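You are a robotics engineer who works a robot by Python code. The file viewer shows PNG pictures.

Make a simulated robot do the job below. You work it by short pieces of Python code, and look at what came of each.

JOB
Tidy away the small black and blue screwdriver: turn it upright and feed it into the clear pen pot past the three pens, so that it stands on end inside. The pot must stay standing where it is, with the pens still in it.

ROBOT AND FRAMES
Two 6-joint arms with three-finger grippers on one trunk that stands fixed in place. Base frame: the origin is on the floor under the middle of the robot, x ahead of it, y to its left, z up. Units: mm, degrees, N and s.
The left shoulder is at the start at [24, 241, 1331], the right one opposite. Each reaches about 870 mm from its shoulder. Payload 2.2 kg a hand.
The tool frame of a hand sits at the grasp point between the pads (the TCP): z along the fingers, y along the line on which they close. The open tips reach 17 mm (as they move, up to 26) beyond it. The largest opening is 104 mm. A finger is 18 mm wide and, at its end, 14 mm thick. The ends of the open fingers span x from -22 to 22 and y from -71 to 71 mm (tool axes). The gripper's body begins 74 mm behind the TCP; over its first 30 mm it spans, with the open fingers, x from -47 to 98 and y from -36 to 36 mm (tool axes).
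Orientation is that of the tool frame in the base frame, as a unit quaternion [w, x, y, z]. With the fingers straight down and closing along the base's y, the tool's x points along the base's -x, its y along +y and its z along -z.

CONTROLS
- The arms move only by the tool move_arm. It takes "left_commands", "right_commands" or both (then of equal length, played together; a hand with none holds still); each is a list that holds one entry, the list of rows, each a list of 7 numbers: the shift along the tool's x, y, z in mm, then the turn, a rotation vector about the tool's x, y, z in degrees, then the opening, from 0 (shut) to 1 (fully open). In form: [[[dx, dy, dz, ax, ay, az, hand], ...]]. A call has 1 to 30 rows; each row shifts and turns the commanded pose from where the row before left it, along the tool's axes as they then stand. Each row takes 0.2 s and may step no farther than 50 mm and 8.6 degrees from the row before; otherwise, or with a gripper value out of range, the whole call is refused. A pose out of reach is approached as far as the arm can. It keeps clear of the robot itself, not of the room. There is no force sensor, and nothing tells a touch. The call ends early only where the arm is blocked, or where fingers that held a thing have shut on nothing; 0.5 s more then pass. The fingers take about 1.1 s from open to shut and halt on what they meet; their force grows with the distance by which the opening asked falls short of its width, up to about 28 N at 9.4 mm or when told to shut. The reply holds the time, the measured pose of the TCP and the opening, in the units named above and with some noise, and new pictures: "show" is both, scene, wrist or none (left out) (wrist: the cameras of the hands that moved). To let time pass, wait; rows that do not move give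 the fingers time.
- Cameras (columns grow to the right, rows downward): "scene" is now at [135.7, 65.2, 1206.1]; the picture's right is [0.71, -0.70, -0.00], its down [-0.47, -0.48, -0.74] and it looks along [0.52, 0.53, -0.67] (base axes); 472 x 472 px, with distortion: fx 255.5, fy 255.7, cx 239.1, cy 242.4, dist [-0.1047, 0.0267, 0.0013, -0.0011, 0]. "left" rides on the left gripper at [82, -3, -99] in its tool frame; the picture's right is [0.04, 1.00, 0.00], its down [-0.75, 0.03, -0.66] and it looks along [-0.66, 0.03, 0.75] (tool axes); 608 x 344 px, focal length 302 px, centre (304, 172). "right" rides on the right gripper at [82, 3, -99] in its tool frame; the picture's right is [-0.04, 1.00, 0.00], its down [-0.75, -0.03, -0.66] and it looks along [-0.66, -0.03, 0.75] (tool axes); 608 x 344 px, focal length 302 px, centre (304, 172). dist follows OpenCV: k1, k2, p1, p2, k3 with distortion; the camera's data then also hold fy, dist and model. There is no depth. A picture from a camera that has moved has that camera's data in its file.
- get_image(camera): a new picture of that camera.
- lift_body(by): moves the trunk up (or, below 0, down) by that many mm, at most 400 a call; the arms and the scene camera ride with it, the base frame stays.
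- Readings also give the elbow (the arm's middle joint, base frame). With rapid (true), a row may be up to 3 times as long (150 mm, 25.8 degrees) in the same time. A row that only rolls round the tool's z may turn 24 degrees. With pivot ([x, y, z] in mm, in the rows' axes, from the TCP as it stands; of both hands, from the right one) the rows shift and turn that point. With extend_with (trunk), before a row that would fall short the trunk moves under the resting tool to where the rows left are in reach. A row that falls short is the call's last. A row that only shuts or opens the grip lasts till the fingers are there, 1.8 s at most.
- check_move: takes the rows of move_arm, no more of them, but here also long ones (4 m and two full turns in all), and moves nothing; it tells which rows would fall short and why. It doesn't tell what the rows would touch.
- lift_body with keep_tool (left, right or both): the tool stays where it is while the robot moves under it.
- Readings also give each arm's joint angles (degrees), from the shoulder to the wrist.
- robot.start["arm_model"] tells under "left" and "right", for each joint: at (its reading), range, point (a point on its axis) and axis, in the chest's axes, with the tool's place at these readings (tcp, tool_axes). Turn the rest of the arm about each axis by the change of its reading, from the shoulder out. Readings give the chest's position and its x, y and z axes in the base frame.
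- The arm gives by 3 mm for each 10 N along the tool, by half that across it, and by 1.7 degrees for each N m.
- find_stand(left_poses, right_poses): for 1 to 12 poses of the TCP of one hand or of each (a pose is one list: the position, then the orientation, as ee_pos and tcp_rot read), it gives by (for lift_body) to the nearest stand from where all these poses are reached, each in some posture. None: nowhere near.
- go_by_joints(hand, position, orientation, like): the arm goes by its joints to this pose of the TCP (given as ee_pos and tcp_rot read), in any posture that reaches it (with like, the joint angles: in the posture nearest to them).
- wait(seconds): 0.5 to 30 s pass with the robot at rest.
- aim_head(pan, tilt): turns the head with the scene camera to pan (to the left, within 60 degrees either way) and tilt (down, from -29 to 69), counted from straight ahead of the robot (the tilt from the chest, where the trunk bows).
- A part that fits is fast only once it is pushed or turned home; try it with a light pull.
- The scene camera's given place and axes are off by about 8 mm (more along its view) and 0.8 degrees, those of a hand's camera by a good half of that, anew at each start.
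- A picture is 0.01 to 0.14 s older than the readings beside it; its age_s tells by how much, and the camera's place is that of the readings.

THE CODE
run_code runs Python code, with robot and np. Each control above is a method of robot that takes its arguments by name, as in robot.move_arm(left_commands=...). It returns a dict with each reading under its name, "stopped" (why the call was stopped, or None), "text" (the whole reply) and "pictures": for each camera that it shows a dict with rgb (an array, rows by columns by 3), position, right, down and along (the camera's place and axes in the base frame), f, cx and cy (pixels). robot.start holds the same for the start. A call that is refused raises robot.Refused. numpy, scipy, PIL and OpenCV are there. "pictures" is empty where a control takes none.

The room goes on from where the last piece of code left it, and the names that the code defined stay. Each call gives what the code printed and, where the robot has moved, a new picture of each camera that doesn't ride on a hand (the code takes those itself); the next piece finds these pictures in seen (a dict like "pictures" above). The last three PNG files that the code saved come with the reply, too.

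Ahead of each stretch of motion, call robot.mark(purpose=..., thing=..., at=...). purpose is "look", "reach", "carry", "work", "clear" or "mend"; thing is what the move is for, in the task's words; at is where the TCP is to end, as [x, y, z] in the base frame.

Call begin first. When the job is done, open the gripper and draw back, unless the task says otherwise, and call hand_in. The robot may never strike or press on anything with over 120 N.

Request:
begin()

```text
The code runs in /workdir/runs/start0.
time: 0.0
left_ee_pos: [380.0, 501.5, 1066.3]
left_tcp_rot: [0.0, 0.0, 1.0, 0.0]
left_finger_gap: 104.0
left_joint angles: [-25.4, 113.1, 0.0, 106.6, 104.4, -58.4, 17.9]
left_elbow: [111.6, 556.0, 1440.8]
right_ee_pos: [628.8, -242.0, 854.0]
right_tcp_rot: [0.0, 0.0, 1.0, 0.0]
right_finger_gap: 104.0
right_joint angles: [56.5, 0.0, 0.0, 22.4, 0.0, -78.1, 0.0]
right_elbow: [322.2, -237.5, 1164.1]
trunk travel left (down, up): [-523.0, 219.0]
chest position: [4.4, 0.7, 1330.1]
chest axes: [[0.9999, 0.0, -0.015], [0.0, 1.0, -0.0002], [0.015, 0.0002, 0.9999]]
head pan, tilt: [45.4, 42.2]
at 0 s; pictures: scene
```

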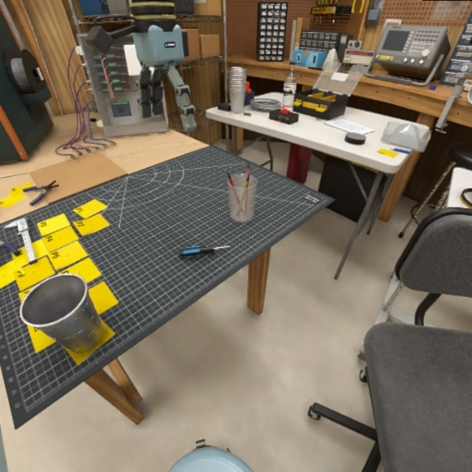

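```python
import numpy as np, cv2, json
from PIL import Image
print(robot.start.keys())
print(robot.start['text'])
print(json.dumps(robot.start['arm_model'],default=str)[:3000])
s=robot.get_image(camera='scene'); l=robot.get_image(camera='left')
print(s['text']); print(l['text'])
S0=s['pictures']['scene']; L0=l['pictures']['left']
for p in (S0,L0): print({k:v for k,v in p.items() if k!='rgb'})
def save(p,name,box=None,sc=2):
    im=p['rgb'] if isinstance(p,dict) else p
    if box: im=im[box[1]:box[3],box[0]:box[2]]
    im=cv2.resize(np.ascontiguousarray(im),None,fx=sc,fy=sc,interpolation=cv2.INTER_CUBIC)
    Image.fromarray(im).save(name)
save(S0,'s0.png',sc=2); save(S0,'s0c.png',(160,150,290,280),8); save(L0,'l0.png',sc=2)
```

```text
dict_keys(['stopped', 'text', 'time', 'left_ee_pos', 'left_tcp_rot', 'left_finger_gap', 'left_joint angles', 'left_elbow', 'right_ee_pos', 'right_tcp_rot', 'right_finger_gap', 'right_joint angles', 'right_elbow', 'trunk travel left (down, up)', 'chest position', 'chest axes', 'head pan, tilt', 'pictures', 'arm_model'])
time: 0.0
left_ee_pos: [380.0, 501.5, 1066.3]
left_tcp_rot: [0.0, 0.0, 1.0, 0.0]
left_finger_gap: 104.0
left_joint angles: [-25.4, 113.1, 0.0, 106.6, 104.4, -58.4, 17.9]
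left_elbow: [111.6, 556.0, 1440.8]
right_ee_pos: [628.8, -242.0, 854.0]
right_tcp_rot: [0.0, 0.0, 1.0, 0.0]
right_finger_gap: 104.0
right_joint angles: [56.5, 0.0, 0.0, 22.4, 0.0, -78.1, 0.0]
right_elbow: [322.2, -237.5, 1164.1]
trunk travel left (down, up): [-523.0, 219.0]
chest position: [4.4, 0.7, 1330.1]
chest axes: [[0.9999, 0.0, -0.015], [0.0, 1.0, -0.0002], [0.015, 0.0002, 0.9999]]
head pan, tilt: [45.4, 42.2]
{"left": {"at": [-25.38, 113.12, 0.0, 106.58, 104.37, -58.39, 17.94], "range": [[-66.0, 170.0], [-23.0, 147.0], [0.0, 0.0], [2.0, 144.0], [-164.0, 164.0], [-115.0, 115.0], [-172.0, 172.0]], "point": [[19.4, 170.0, 0.3], [19.4, 241.0, 0.3], [36.8, 335.6, 36.8], [104.6, 556.6, 109.1], [200.3, 556.8, 63.8], [376.6, 500.3, -46.4], [377.4, 500.3, -101.4]], "axis": [[0.0, -1.0, -0.0002], [0.9037, 0.0001, -0.4282], [0.0, 0.0, 0.0], [-0.3938, 0.3928, -0.8311], [-0.8181, 0.2624, 0.5117], [-0.3082, -0.9513, -0.0049], [-0.0153, -0.0002, 0.9999]], "slides": [false, false, false, false, false, false, false], "tcp": [379.8, 500.3, -258.5], "tool_axes": [[-0.9999, 0.0003, -0.0153], [0.0003, 1.0, 0.0002], [0.0153, 0.0002, -0.9999]]}, "right": {"at": [56.48, 0.0, 0.0, 22.43, 0.0, -78.08, 0.0], "range": [[-66.0, 170.0], [-23.0, 147.0], [0.0, 0.0], [2.0, 144.0], [-164.0, 164.0], [-115.0, 115.0], [-172.0, 172.0]], "point": [[19.4, -170.4, 0.2], [19.4, -241.4, 0.2], [105.3, -241.4, -56.6], [322.4, -241.4, -163.8], [416.1, -241.4, -213.2], [627.5, -241.4, -254.5], [628.3, -241.4, -309.5]], "axis": [[0.0, -1.0, -0.0002], [-0.5519, 0.0001, -0.8339], [0.0, 0.0, 0.0], [0.0, -1.0, -0.0002], [0.9814, 0.0, -0.192], [0.0, -1.0, -0.0001], [0.0149, 0.0001, -0.9999]], "slides": [false, false, false, false, false, false, false], "tcp": [630.7, -241.4, -466.7], "tool_axes": [[-0.9999, 0.0, -0.0149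], [0.0, 1.0, 0.0001], [0.0149, 0.0001, -0.9999]]}}
taken
taken
{'position': array([ 135.7,   65.2, 1206.1]), 'right': array([ 7.120e-01, -7.022e-01, -2.000e-04]), 'down': array([-0.4724, -0.4787, -0.74  ]), 'along': array([ 0.5196,  0.527 , -0.6726]), 'f': 255.5, 'cx': 239.1, 'cy': 242.4, 'fy': 255.7, 'dist': array([-0.1047,  0.0267,  0.0013, -0.0011,  0.    ]), 'model': 'radial', 'age_s': 0.04}
{'position': array([ 298.2,  496.6, 1165.4]), 'right': array([-3.960e-02,  9.992e-01,  3.000e-04]), 'down': array([0.754 , 0.0297, 0.6562]), 'along': array([ 0.6557,  0.0261, -0.7546]), 'f': 302.2, 'cx': 304.0, 'cy': 172.0, 'age_s': 0.027}
at 0 s; pictures: s0.png, s0c.png, l0.png
```

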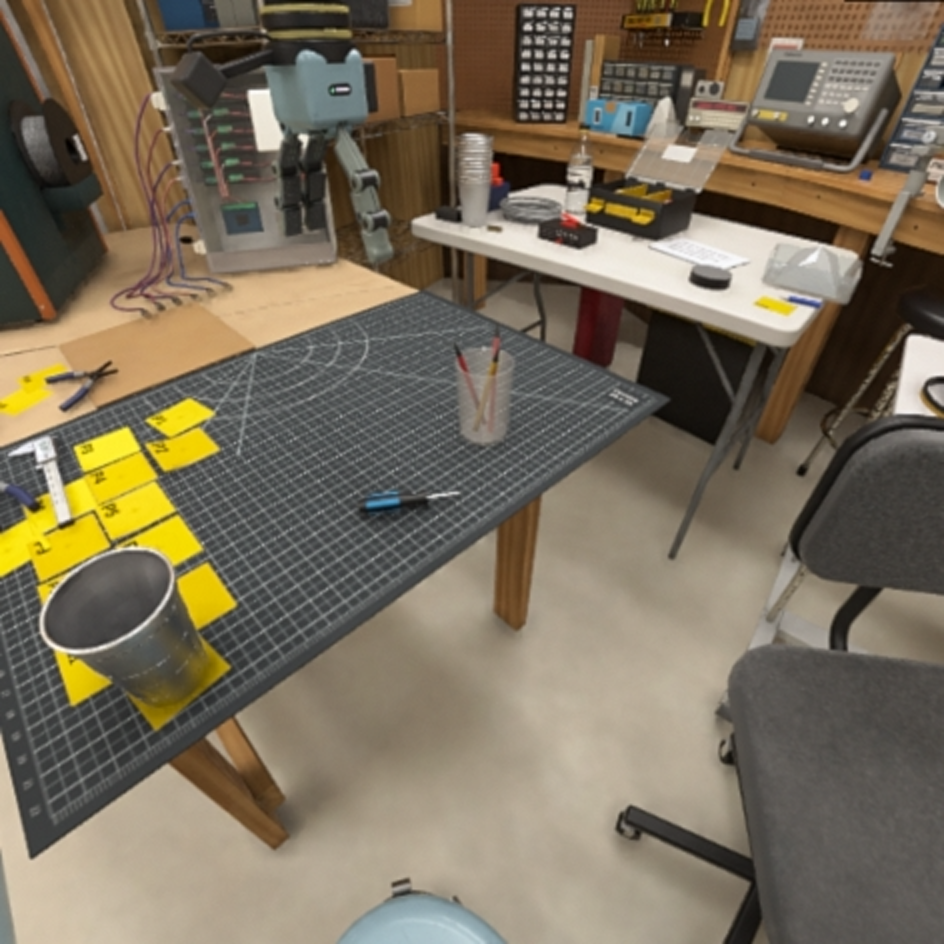

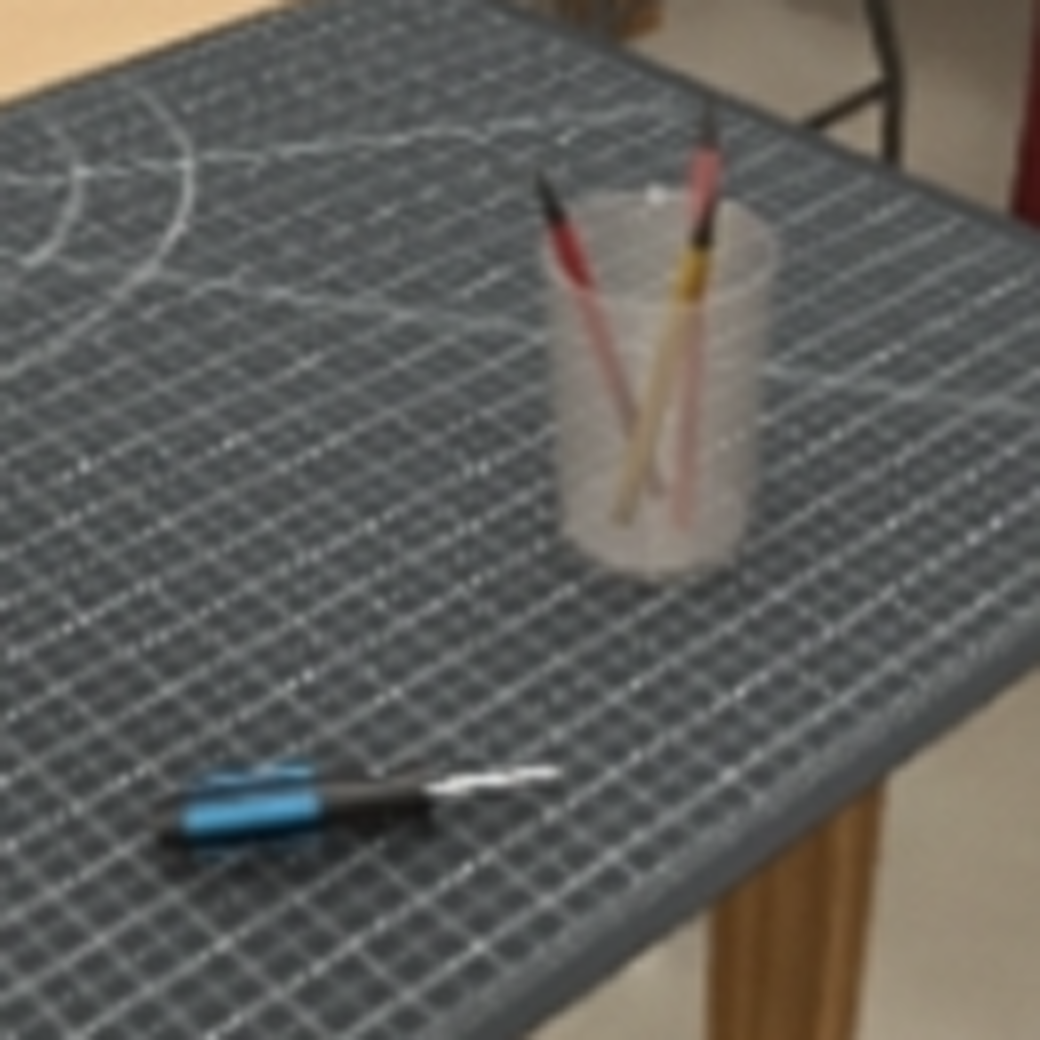

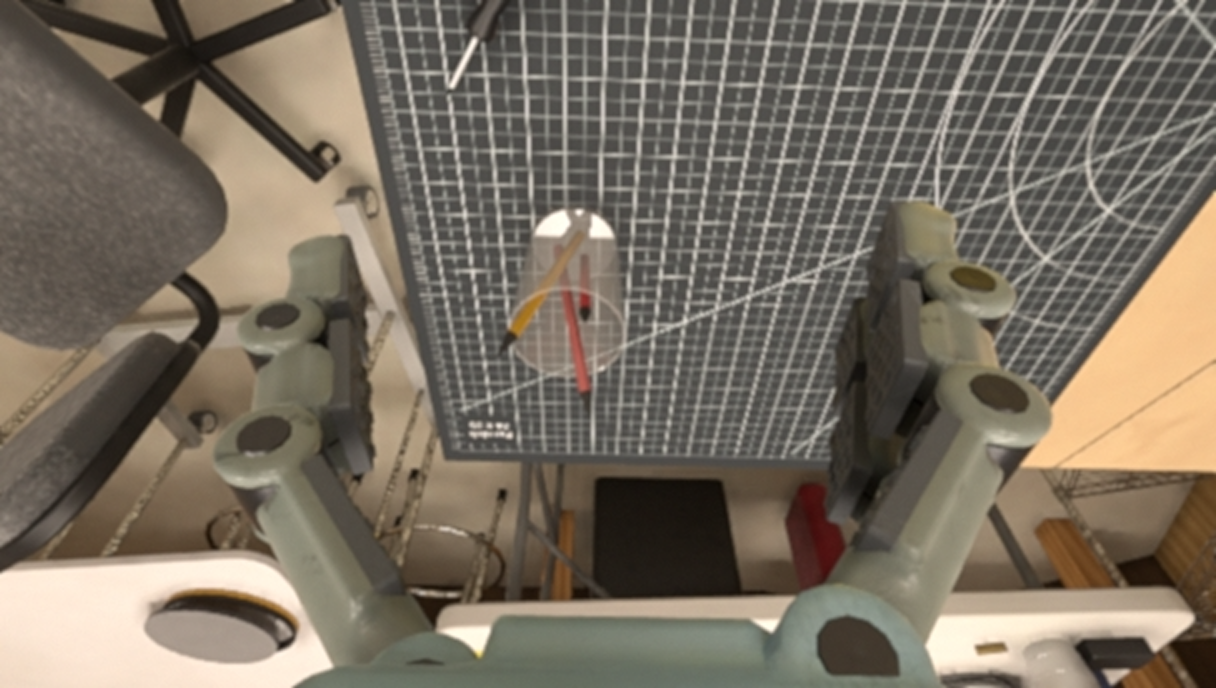

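```python
from scipy.spatial.transform import Rotation as Rot
def ray(p,u,v):
    K=np.array([[p['f'],0,p['cx']],[0,p.get('fy',p['f']),p['cy']],[0,0,1]])
    d=np.array(p.get('dist',np.zeros(5)),float)
    x,y=cv2.undistortPointsIter(np.array([[[u,v]]],float),K,d,None,None,(3,100,1e-9))[0,0]
    r=x*np.array(p['right'])+y*np.array(p['down'])+np.array(p['along'])
    return np.array(p['position'],float), r/np.linalg.norm(r)
def proj(p,X):
    X=np.atleast_2d(X).astype(float)
    R=np.array([p['right'],p['down'],p['along']])
    c=(X-np.array(p['position']))@R.T
    K=np.array([[p['f'],0,p['cx']],[0,p.get('fy',p['f']),p['cy']],[0,0,1]])
    d=np.array(p.get('dist',np.zeros(5)),float)
    return cv2.projectPoints(c,np.zeros(3),np.zeros(3),K,d)[0][:,0]
def onz(p,u,v,z):
    o,r=ray(p,u,v); return o+r*(z-o[2])/r[2]
def tri(obs):
    A=np.zeros((3,3));b=np.zeros(3);rs=[]
    for p,u,v in obs:
        o,r=ray(p,u,v); M=np.eye(3)-np.outer(r,r); A+=M;b+=M@o; rs.append((o,M))
    X=np.linalg.solve(A,b)
    return X.round(1),[round(float(np.linalg.norm(M@(X-o))),1) for o,M in rs]
def px(box,sc,x,y): return (box[0]+(x+.5)/sc-.5, box[1]+(y+.5)/sc-.5)
def avg(cam,n=6):
    ps=[robot.get_image(camera=cam)['pictures'][cam] for i in range(n)]
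    q=dict(ps[-1]); q['rgb']=np.mean([p['rgb'].astype(float) for p in ps],0).round().astype(np.uint8)
    for k in ('position','right','down','along'): q[k]=np.mean([p[k] for p in ps],0)
    return q
S0=avg('scene'); L0=avg('left')
save(L0,'l0a.png',(230,90,340,220),8); save(L0,'l0b.png',(200,0,280,60),10); save(S0,'s0c.png',(210,155,275,230),14)
```

```text
at 0 s; pictures: l0a.png, l0b.png, s0c.png
```

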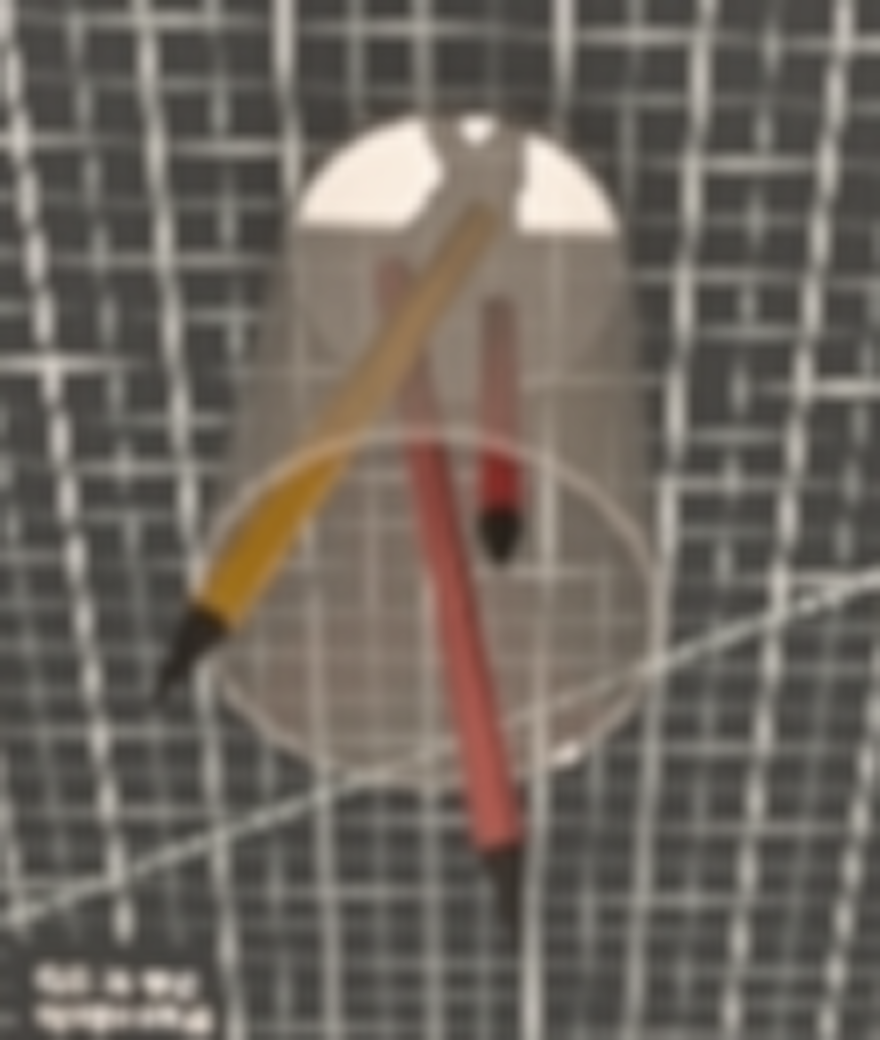

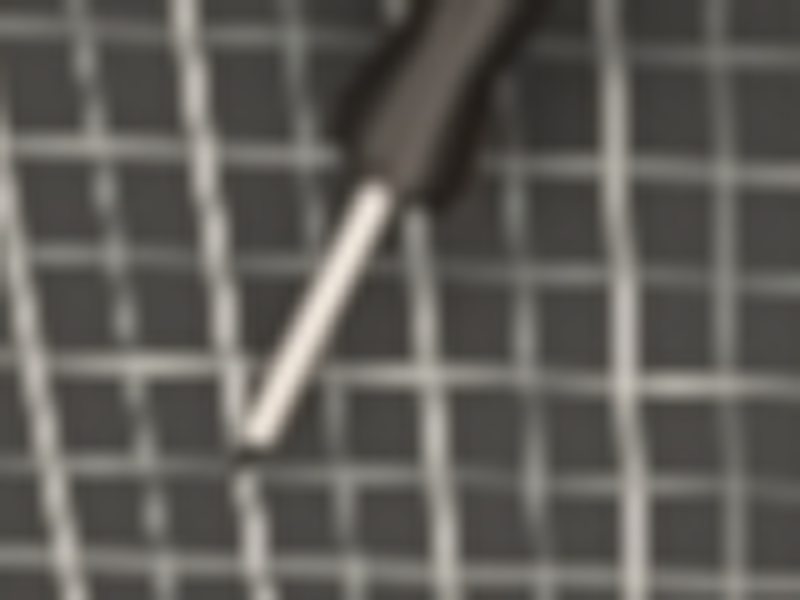

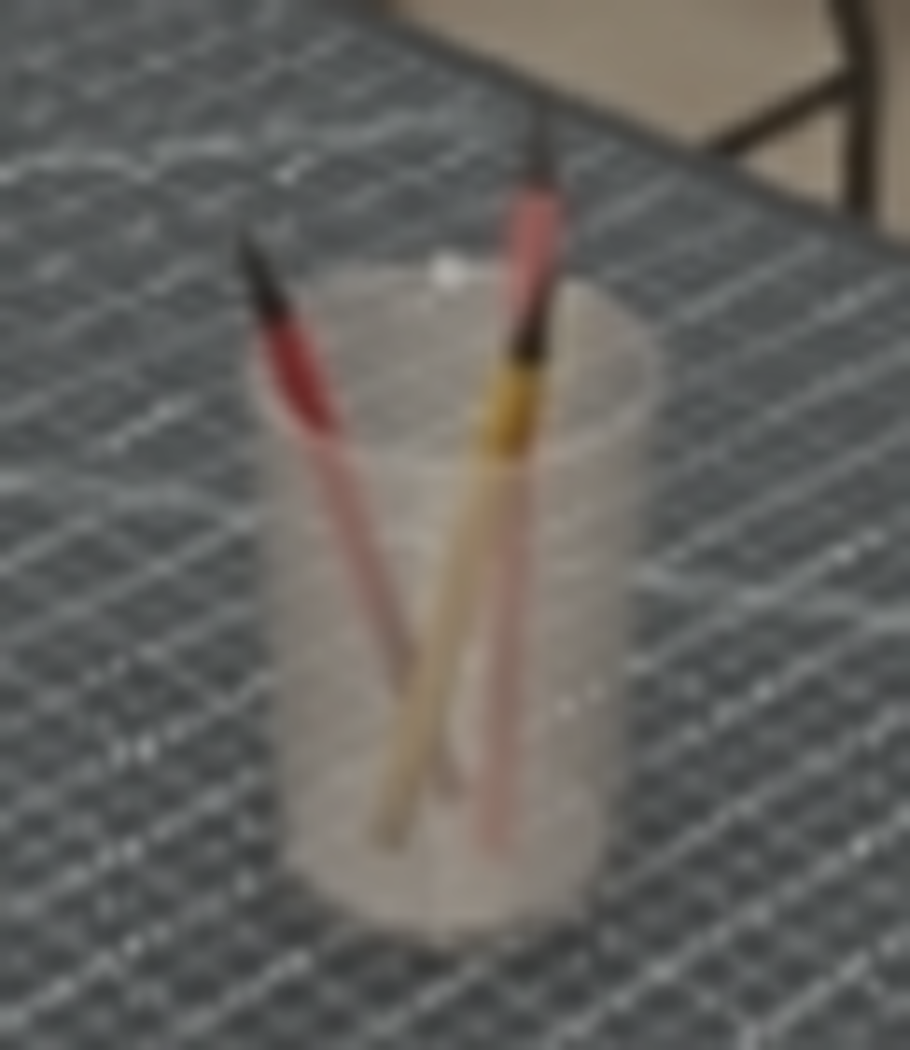

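```python
bs=(210,155,275,230); bl=(230,90,340,220)
def T(a,b): return tri([(S0,*px(bs,14,*a)),(L0,*px(bl,8,*b))])
print('yel collar',T((520,362),(212,615)),'tip',T((545,280),(158,700)),'bot',T((385,843),(490,210)))
print('red collar',T((277,325),(499,515)),'tip',T((240,235),(502,565)),'bot',T((455,795),(498,300)))
print('pink collar',T((537,190),(498,848)),'tip',T((542,105),(513,940)),'bot',T((497,855),(392,262)))
print('rim c',T((455,365),(428,610)),'bot c',T((445,835),(458,255)))
b2=(200,0,280,60); b3=(160,150,290,280)
print('tip',tri([(S0,*px(b3,8,560,771)),(L0,*px(b2,10,255,445))]))
print('neck',tri([(S0,*px(b3,8,430,790)),(L0,*px(b2,10,378,185))]))
print('corner',tri([(S0,334.5,199.5),(L0,222,229.5)]))
save(S0,'s0c.png',(172,232,238,268),16);save(S0,'s0d.png',(290,180,345,220),16);save(L0,'l0d.png',(210,200,270,240),16)
```

```text
yel collar (array([531.7, 448. , 900.4]), [7.5, 7.5]) tip (array([532.4, 442.6, 917.9]), [7.1, 7.1]) bot (array([533.3, 484.4, 779.9]), [6.9, 6.9])
red collar (array([512.5, 489.3, 899.4]), [7.5, 7.5]) tip (array([505.7, 490.3, 918.8]), [7.3, 7.3]) bot (array([553.7, 485.8, 779.9]), [7.8, 7.8])
pink collar (array([579.3, 490.1, 900.7]), [8.4, 8.4]) tip (array([584.1, 493.2, 915.3]), [7.9, 7.9]) bot (array([546.1, 466. , 779.4]), [7.4, 7.4])
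rim c (array([545.4, 478.1, 882.5]), [8.2, 8.2]) bot c (array([544. , 478.4, 779.1]), [7.2, 7.2])
tip (array([431.1, 403.2, 783.9]), [4.8, 4.8])
neck (array([398.5, 422.6, 786.3]), [2.8, 2.8])
corner (array([828.3, 339.9, 763. ]), [7.9, 7.9])
at 0 s; pictures: s0c.png, s0d.png, l0d.png
```

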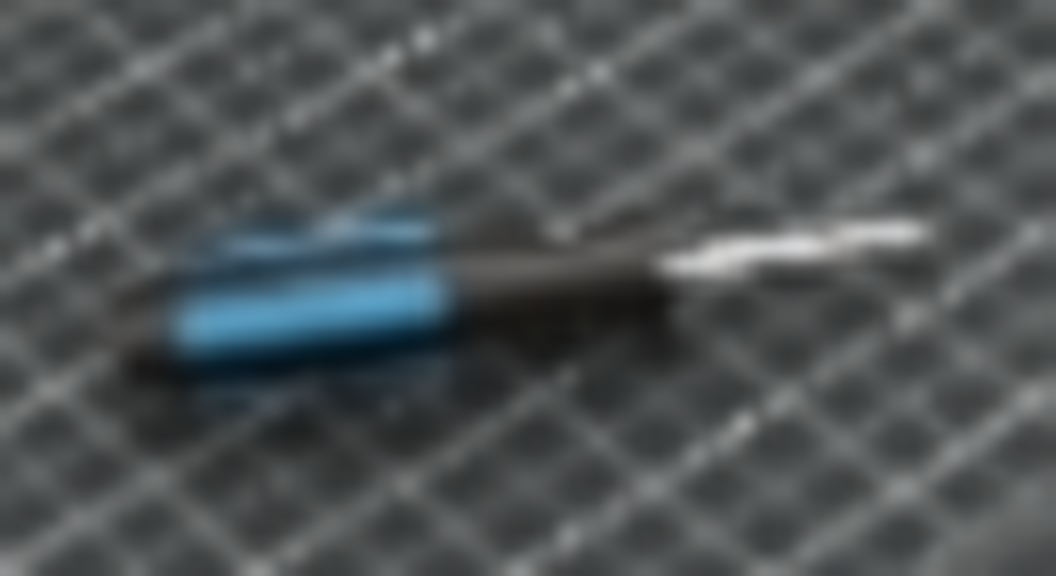

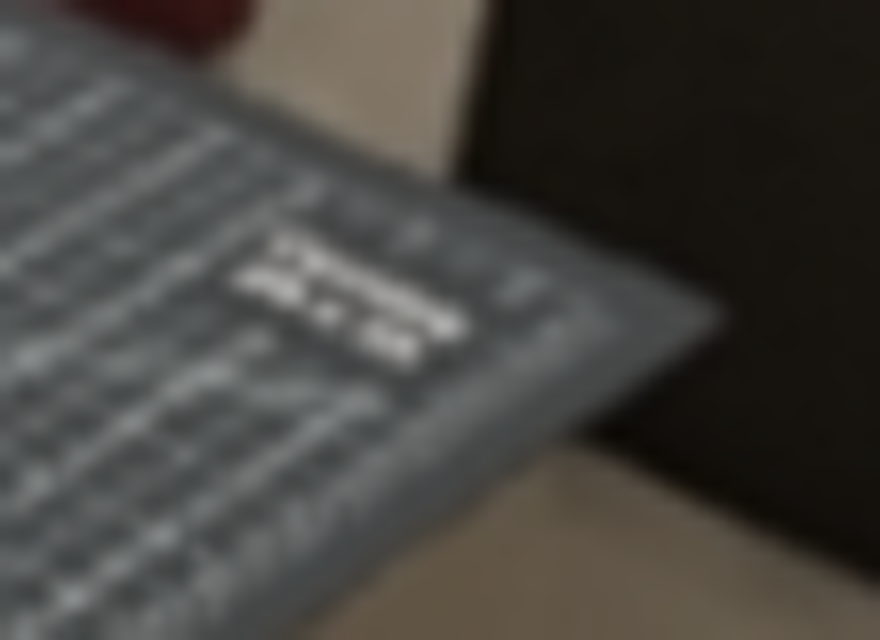

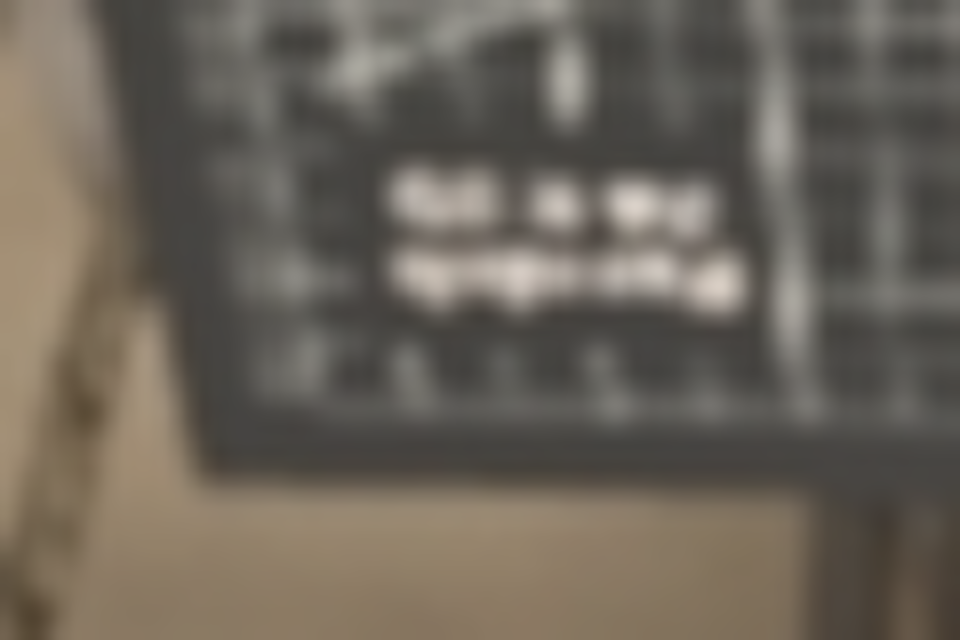

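```python
b4=(172,232,238,268)
for n,a in dict(end=(110,338),blue0=(175,325),blue1=(445,295),neck=(665,270),tip=(930,232)).items():
    print(n,onz(S0,*px(b4,16,*a),785).round(1))
print('rim',[onz(L0,*px(bl,8,*a),882).round(1) for a in [(192,610),(665,610),(428,432),(428,790)]])
def q_of(R):
    q=Rot.from_matrix(R).as_quat(); return [q[3],q[0],q[1],q[2]]
def R_of(q): return Rot.from_quat([q[1],q[2],q[3],q[0]]).as_matrix()
def Rplace(head,pitch,up=1):
    h=np.radians(head);a=np.radians(pitch)
    z=np.array([np.cos(h)*np.cos(a),np.sin(h)*np.cos(a),-np.sin(a)])
    x=up*np.array([np.cos(h)*np.sin(a),np.sin(h)*np.sin(a),np.cos(a)])
    return np.column_stack([x,np.cross(z,x),z])
for head in (-90,-75,-60,-45,-30,0,25,60,90,110,134):
    out=[]
    for pitch in (0,15,30):
        R=Rplace(head,pitch); P=np.array([545,478,912])-R[:,2]*32
        try:
            r=robot.find_stand(left_poses=[list(map(float,P))+list(map(float,q_of(R)))])
            out.append(r.get('by'))
        except robot.Refused as e: out.append(str(e))
    print(head,out)
print(r)
Rr=robot.get_image(camera='right')['pictures']['right']; save(Rr,'r0.png')
```

```text
end [333.9 470.1 785. ]
blue0 [342.4 465.6 785. ]
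blue1 [375.  442.5 785. ]
neck [401.8 423.6 785. ]
tip [435.7 401.9 785. ]
rim [array([536.9, 444.5, 882. ]), array([534. , 516.6, 882. ]), array([502.1, 480.7, 882. ]), array([573.7, 480.2, 882. ])]
-90 [None, None, None]
-75 [-500.0, -400.0, -400.0]
-60 [-300.0, -400.0, -400.0]
-45 [-200.0, -200.0, -200.0]
-30 [-200.0, -100.0, -100.0]
0 [-100.0, 0.0, 0.0]
25 [0.0, 0.0, 0.0]
60 [-100.0, -100.0, 0.0]
90 [-300.0, -200.0, -200.0]
110 [-400.0, -400.0, -100.0]
134 [None, None, None]
{'stopped': None, 'text': 'by: None', 'by': None, 'pictures': {}}
at 0 s; pictures: scene, r0.png
```

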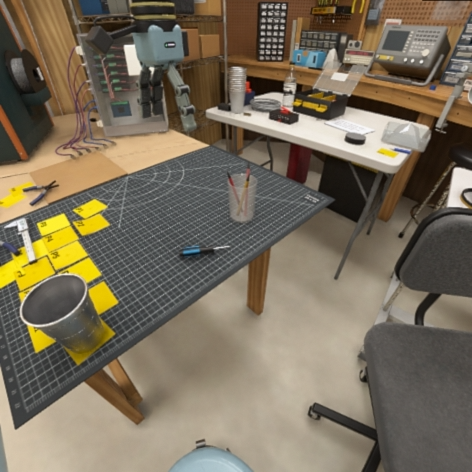

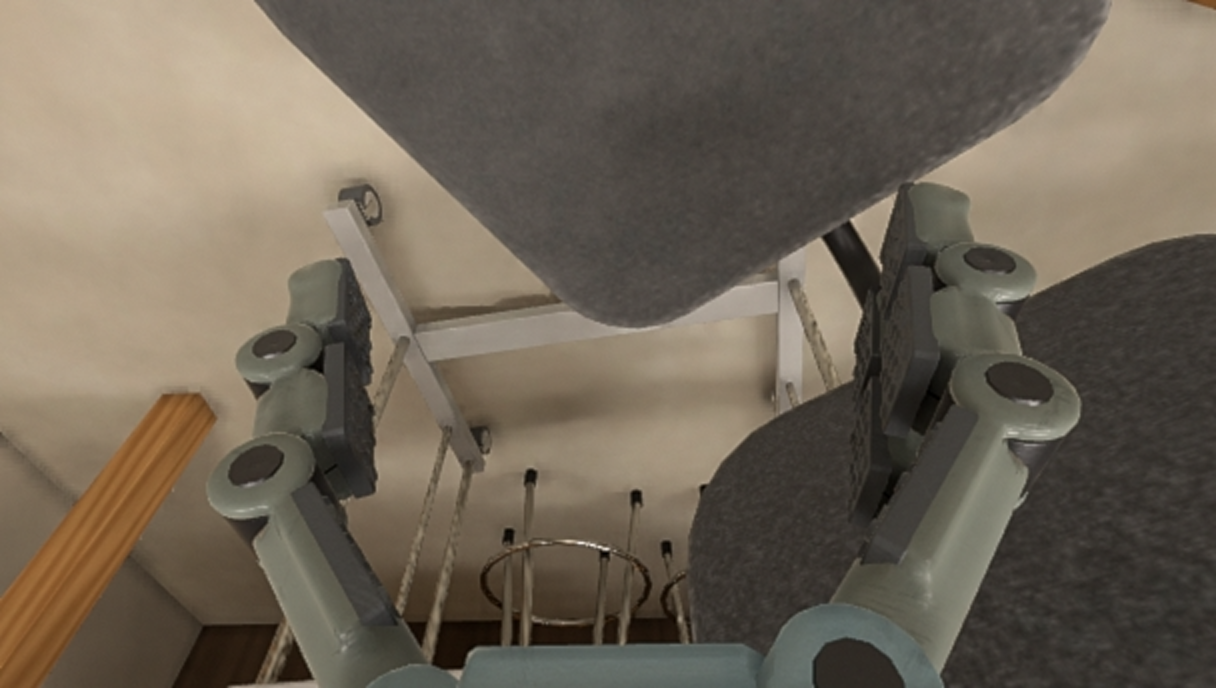

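```python
from scipy.optimize import least_squares
from scipy.spatial.transform import Slerp
M=robot.start['arm_model']['left']
st=robot.start
def fk(q,state=None,dz=0,pts=False):
    state=state or st
    C=np.array(state['chest axes']).T; c=np.array(state['chest position'])+[0,0,dz]
    R=np.eye(3);t=np.zeros(3);P=[]
    for i in range(7):
        p=np.array(M['point'][i]);P.append(C@(R@p+t)+c)
        if i==2: continue
        Ri=Rot.from_rotvec(np.array(M['axis'][i])*np.radians(q[i]-M['at'][i])).as_matrix()
        t=t+R@(p-Ri@p);R=R@Ri
    pos=C@(R@np.array(M['tcp'])+t)+c; Rt=C@R@np.array(M['tool_axes']).T
    return (pos,Rt,np.array(P)) if pts else (pos,Rt)
idx=[0,1,3,4,5,6]; lo=np.array(M['range'])[idx,0];hi=np.array(M['range'])[idx,1]
def ik(P,R,q0,dz=0):
    def f(x):
        q=np.zeros(7);q[idx]=x;p,r=fk(q,dz=dz)
        return np.r_[p-P,Rot.from_matrix(r@R.T).as_rotvec()*300]
    s=least_squares(f,np.clip(np.array(q0)[idx],lo+.01,hi-.01),bounds=(lo,hi))
    q=np.zeros(7);q[idx]=s.x
    return q,np.linalg.norm(s.fun)
q0=np.array(st['left_joint angles'])
print(fk(q0))
def Rgrasp(ang,tilt):  # ang: direction of tool x (towards handle end); tilt: fingers lean toward the tip
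    return Rplace(ang,90+tilt)
Rg=Rgrasp(146,0); Pg=np.array([348,462,802.])
qg,e=ik(Pg,Rg,q0);print(qg.round(0),e, fk(qg,pts=True)[2].round(0))
for head in (-45,-18,25,68,80,90,100):
  for pitch in (10,25):
    R=Rplace(head,pitch); P=np.array([545,475,905])-R[:,2]*17
    sl=Slerp([0,1],Rot.from_matrix([Rg,R])); q=qg; qs=[];es=[]
    for t in np.linspace(0,1,15):
        q,e=ik((Pg+[0,0,100])*(1-t)+(P+[0,0,130])*t,sl(t).as_matrix(),q);qs.append(q);es.append(e)
    q,e=ik(P,R,q)
    print(head,pitch,qs[-1].round(0),q.round(0),round(max(es),1),round(e,1),np.abs(np.diff(qs,axis=0)).max().round(0))
```

```text
(array([ 380.02068045,  500.71155414, 1065.59439552]), array([[-1.00002911e+00,  8.60299319e-04, -4.89631374e-04],
       [ 8.54679386e-04,  9.99999373e-01, -8.25441212e-04],
       [ 4.88863406e-04, -8.30487018e-04, -1.00002913e+00]]))
[ -4.  37.   0.  92.  37. -87. -33.] 4.705702306266414e-13 [[  24.  171. 1330.]
 [  24.  242. 1330.]
 [  17.  304. 1248.]
 [  33.  450. 1055.]
 [ 133.  466. 1026.]
 [ 348.  462. 1014.]
 [ 348.  462.  959.]]
-45 10 [ 13.  51.   0.  64. 131. -64.  89.] [ 30.  37.   0.  24. 120. -80.  65.] 0.0 0.0 12.0
-45 25 [ 13.  54.   0.  72. 113. -63. 106.] [ 20.  41.   0.  49. 108. -68.  85.] 0.0 0.0 13.0
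-18 10 [-10.  57.   0.  92. -37.  16. -89.] [  -1.   39.    0.   69.  -40.   31. -107.] 0.0 0.0 32.0
-18 25 [ -20.   76.    0.  105.   62.   -9. -172.] [ -16.   51.    0.  101.   39.  -16. -172.] 32.0 82.7 37.0
25 10 [  -4.   31.    0.  110.  -28.  -41. -121.] [ -4.  21.   0.  88. -59. -24. -97.] 0.0 0.0 11.0
25 25 [   1.   36.    0.  113.   -4.  -58. -135.] [  -2.   25.    0.   95.  -18.  -38. -132.] 0.0 0.0 10.0
68 10 [  17.    4.    0.   91.  -69.  -73. -112.] [ 17.   3.   0.  67. -79. -66. -88.] 7.5 0.0 13.0
68 25 [  21.    7.    0.   96.  -51.  -84. -122.] [  17.    5.    0.   77.  -57.  -71. -104.] 7.6 0.0 10.0
80 10 [  25.    1.    0.   80.  -76.  -83. -105.] [ 27.   1.   0.  53. -81. -78. -81.] 18.0 0.0 14.0
80 25 [  28.    4.    0.   86.  -59.  -91. -115.] [ 25.   3.   0.  66. -61. -80. -95.] 18.3 0.0 11.0
90 10 [ 32.   1.   0.  68. -79. -91. -99.] [ 38.   1.   0.  35. -80. -86. -72.] 27.8 0.0 15.0
90 25 [  34.    3.    0.   76.  -63.  -97. -107.] [ 33.   3.   0.  54. -63. -87. -87.] 27.2 0.0 12.0
100 10 [  40.    1.    0.   54.  -80. -100.  -92.] [ 51.   1.   0.  11. -76. -91. -60.] 37.0 14.2 15.0
100 25 [  41.    3.    0.   64.  -65. -103.  -99.] [ 43.   3.   0.  35. -62. -92. -76.] 36.6 0.0 12.0
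at 0 s; pictures: none, as the robot has not moved
```

```python
print('cup base',onz(S0,85,335,775).round(0),[onz(S0,55,300,z).round(0) for z in (880,900,920)])
cur={'P':np.array(st['left_ee_pos'],float),'R':R_of(st['left_tcp_rot']),'g':1.0}
def rows_for(poses,start=None):
    P,R=(start or (cur['P'],cur['R'])); rows=[]
    for p,r,g in poses:
        d=R.T@(p-P); a=np.degrees(Rot.from_matrix(R.T@r).as_rotvec())
        rows.append([float(x) for x in (*d,*a,g)]); P,R=p,r
    return rows
def ease(n): 
    t=np.arange(1,n+1)/n; return (1-np.cos(np.pi*t))/2
def line(P,R,g,n):
    sl=Slerp([0,1],Rot.from_matrix([cur['R'],R]))
    return [(cur['P']*(1-t)+np.array(P)*t,sl(min(t,1)).as_matrix(),g) for t in ease(n)]
last=None
def go(poses,show='none'):
    global last
    rows=rows_for(poses)
    r=robot.move_arm(left_commands=[rows],show=show); last=r
    if r['stopped']: cur.update(P=np.array(r['left_ee_pos']),R=R_of(r['left_tcp_rot']),g=poses[-1][2])
    else: cur.update(P=poses[-1][0],R=poses[-1][1],g=poses[-1][2])
    print('stopped',r['stopped'],'t',r['time'],'pos',r['left_ee_pos'],'aim',poses[-1][0].round(1),'rot err',np.degrees(Rot.from_matrix(R_of(r['left_tcp_rot'])@poses[-1][1].T).as_rotvec()).round(2),'gap',r['left_finger_gap'],'q',r['left_joint angles'],'chest',r['chest position'])
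    return r
Ppre=np.array([347,462,880.])
poses=line(Ppre,Rgrasp(146,0),0.5,9)
print(robot.check_move(left_commands=[rows_for(poses)])['text'])
robot.mark(purpose='reach',thing='small black and blue screwdriver',at=[347,462,802])
r=go(poses)
L1=avg('left');S1=avg('scene'); st1=r
save(L1,'l1.png',sc=2); save(S1,'s1.png',(100,100,300,300),5)
```

```text
cup base [ 86. 422. 775.] [array([ 84., 430., 880.]), array([ 87., 407., 900.]), array([ 91., 385., 920.])]
every row is in reach
stopped None t 2.3 pos [347.9, 459.7, 880.5] aim [347. 462. 880.] rot err [ 0.15 -0.29  0.28] gap 52.4 q [-66.0, 132.9, 0.0, 103.6, 98.1, -16.8, 3.0] chest [4.4, 0.7, 1330.1]
at 2 s; pictures: scene, l1.png, s1.png
```

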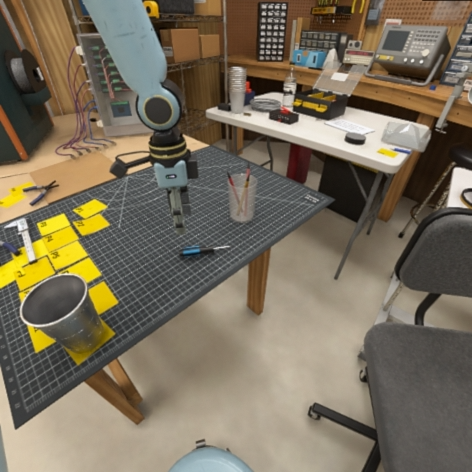

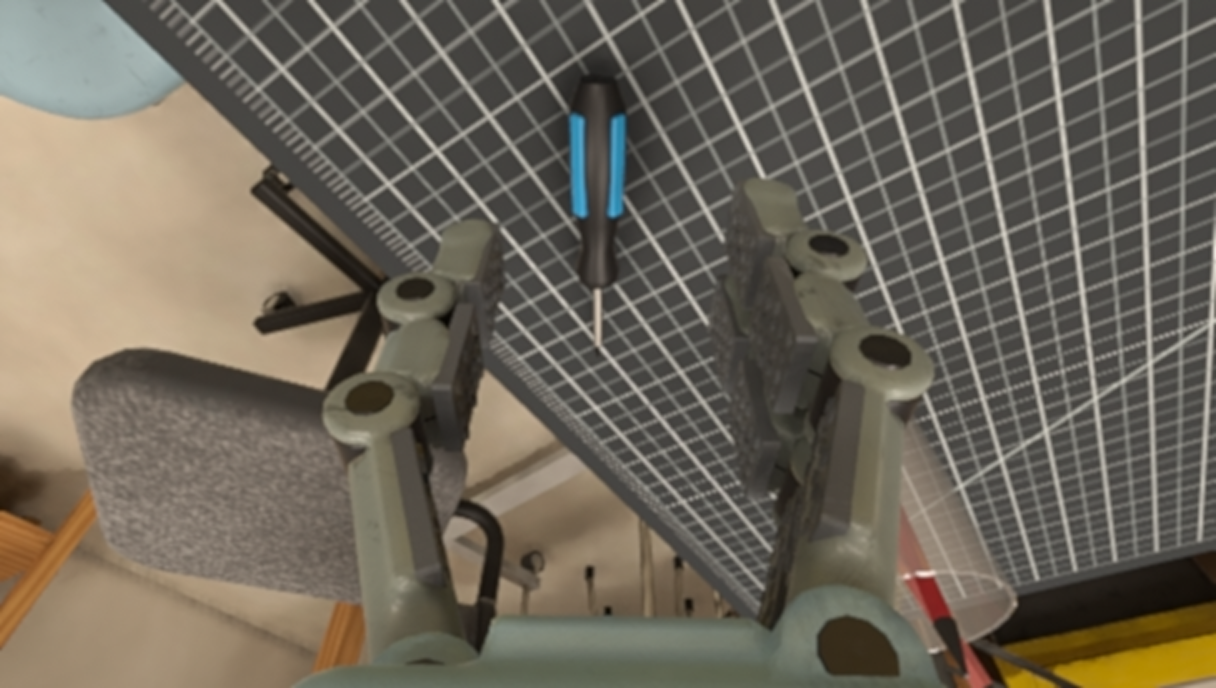

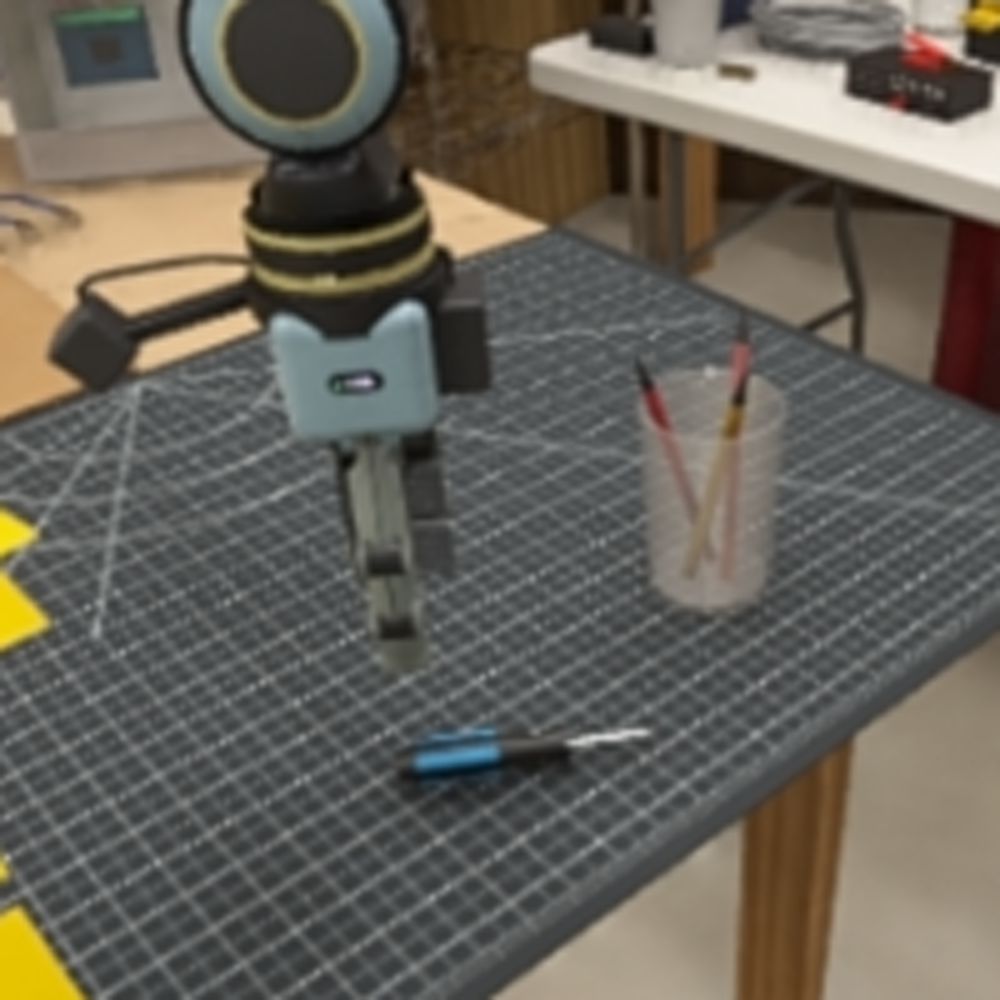

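```python
q1=np.array(r['left_joint angles'])
def allik(P,R,dz=0,n=40):
    rng=np.random.default_rng(0);out=[]
    for i in range(n):
        q=np.zeros(7);q[idx]=rng.uniform(lo,hi)
        q,e=ik(P,R,q,dz)
        if e<0.5 and not any(np.abs(q-o).max()<2 for o in out): out.append(q)
    return out
for dz in (0,-100,-200):
    print('grasp',dz,[(q.round(0),fk(q,dz=dz,pts=True)[2][3].round(0)) for q in allik(Pg,Rg,dz)])
for dz in (0,-150):
  for head in (-45,25,68,90):
    R=Rplace(head,20); P=np.array([540,478,905])-R[:,2]*17
    print('place',dz,head,[q.round(0).tolist() for q in allik(P,R,dz,25)])
print(robot.check_move(left_commands=[rows_for(line(Pg,Rg,.5,4))])['text'])
def ortho(p,z,x0,x1,y0,y1,res=0.5):
    xs=np.arange(x0,x1,res);ys=np.arange(y0,y1,res)
    X,Y=np.meshgrid(xs,ys);uv=proj(p,np.c_[X.ravel(),Y.ravel(),np.full(X.size,z)]).astype(np.float32)
    return cv2.remap(p['rgb'],uv[:,0].reshape(X.shape),uv[:,1].reshape(X.shape),cv2.INTER_CUBIC)
for n,p in (('o0',L0),('o1',L1),('os',S0)):
    Image.fromarray(ortho(p,775,280,860,320,720)[::-1]).save(n+'.png')
```

```text
grasp 0 [(array([  -4.,   37.,    0.,   92., -143.,   87.,  147.]), array([  33.,  450., 1056.])), (array([ -4.,  37.,   0.,  92.,  37., -87., -33.]), array([  33.,  450., 1055.]))]
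grasp -100 [(array([  -5.,   50.,    0.,  106., -130.,   95.,  158.]), array([  33.,  506., 1009.])), (array([ -5.,  50.,   0., 106.,  50., -95., -22.]), array([  33.,  505., 1009.])), (array([-61., 130.,   0., 106.,  98., -22.,   0.]), array([ 232.,  505., 1307.]))]
grasp -200 [(array([  -3.,   67.,    0.,  115., -113.,   96.,  169.]), array([ 45., 558., 994.])), (array([ -3.,  67.,   0., 115.,  67., -96., -11.]), array([ 45., 558., 994.])), (array([-35., 113.,   0., 115.,  94., -49.,  -3.]), array([ 126.,  558., 1222.]))]
place 0 -45 [[20.0, 41.0, 0.0, 44.0, -66.0, 70.0, -101.0], [20.0, 41.0, 0.0, 44.0, 114.0, -70.0, 79.0]]
place 0 25 [[-4.0, 24.0, 0.0, 94.0, -28.0, -32.0, -123.0], [-4.0, 25.0, 0.0, 94.0, 152.0, 32.0, 57.0]]
place 0 68 [[16.0, 5.0, 0.0, 76.0, 117.0, 69.0, 81.0], [16.0, 5.0, 0.0, 76.0, -63.0, -69.0, -99.0]]
place 0 90 [[32.0, 2.0, 0.0, 51.0, 112.0, 86.0, 96.0], [33.0, 2.0, 0.0, 51.0, -68.0, -86.0, -84.0]]
place -150 -45 [[11.0, 57.0, 0.0, 73.0, -58.0, 61.0, -78.0], [11.0, 57.0, 0.0, 73.0, 122.0, -61.0, 102.0], [-66.0, 123.0, 0.0, 73.0, 60.0, 62.0, -142.0], [-66.0, 124.0, 0.0, 73.0, -120.0, -62.0, 38.0]]
place -150 25 [[-2.0, 38.0, 0.0, 116.0, -8.0, -55.0, -130.0], [-60.0, 142.0, 0.0, 116.0, -3.0, -70.0, -19.0]]
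place -150 68 [[20.0, 6.0, 0.0, 98.0, -56.0, -82.0, -123.0], [20.0, 6.0, 0.0, 98.0, 124.0, 82.0, 57.0]]
place -150 90 [[33.0, 3.0, 0.0, 78.0, 112.0, 96.0, 71.0], [33.0, 3.0, 0.0, 78.0, -68.0, -96.0, -109.0]]
left hand would fall short: row 1, 2, 3, 4 (row 1: joint 1 at its end (1 is at the shoulder); short by 10.0 mm and 0.0 degrees; another posture of the arm reaches the last pose; with extend_with the robot looks for a place from which the rows are in reach)
at 2 s; pictures: scene, o0.png, o1.png, os.png
```

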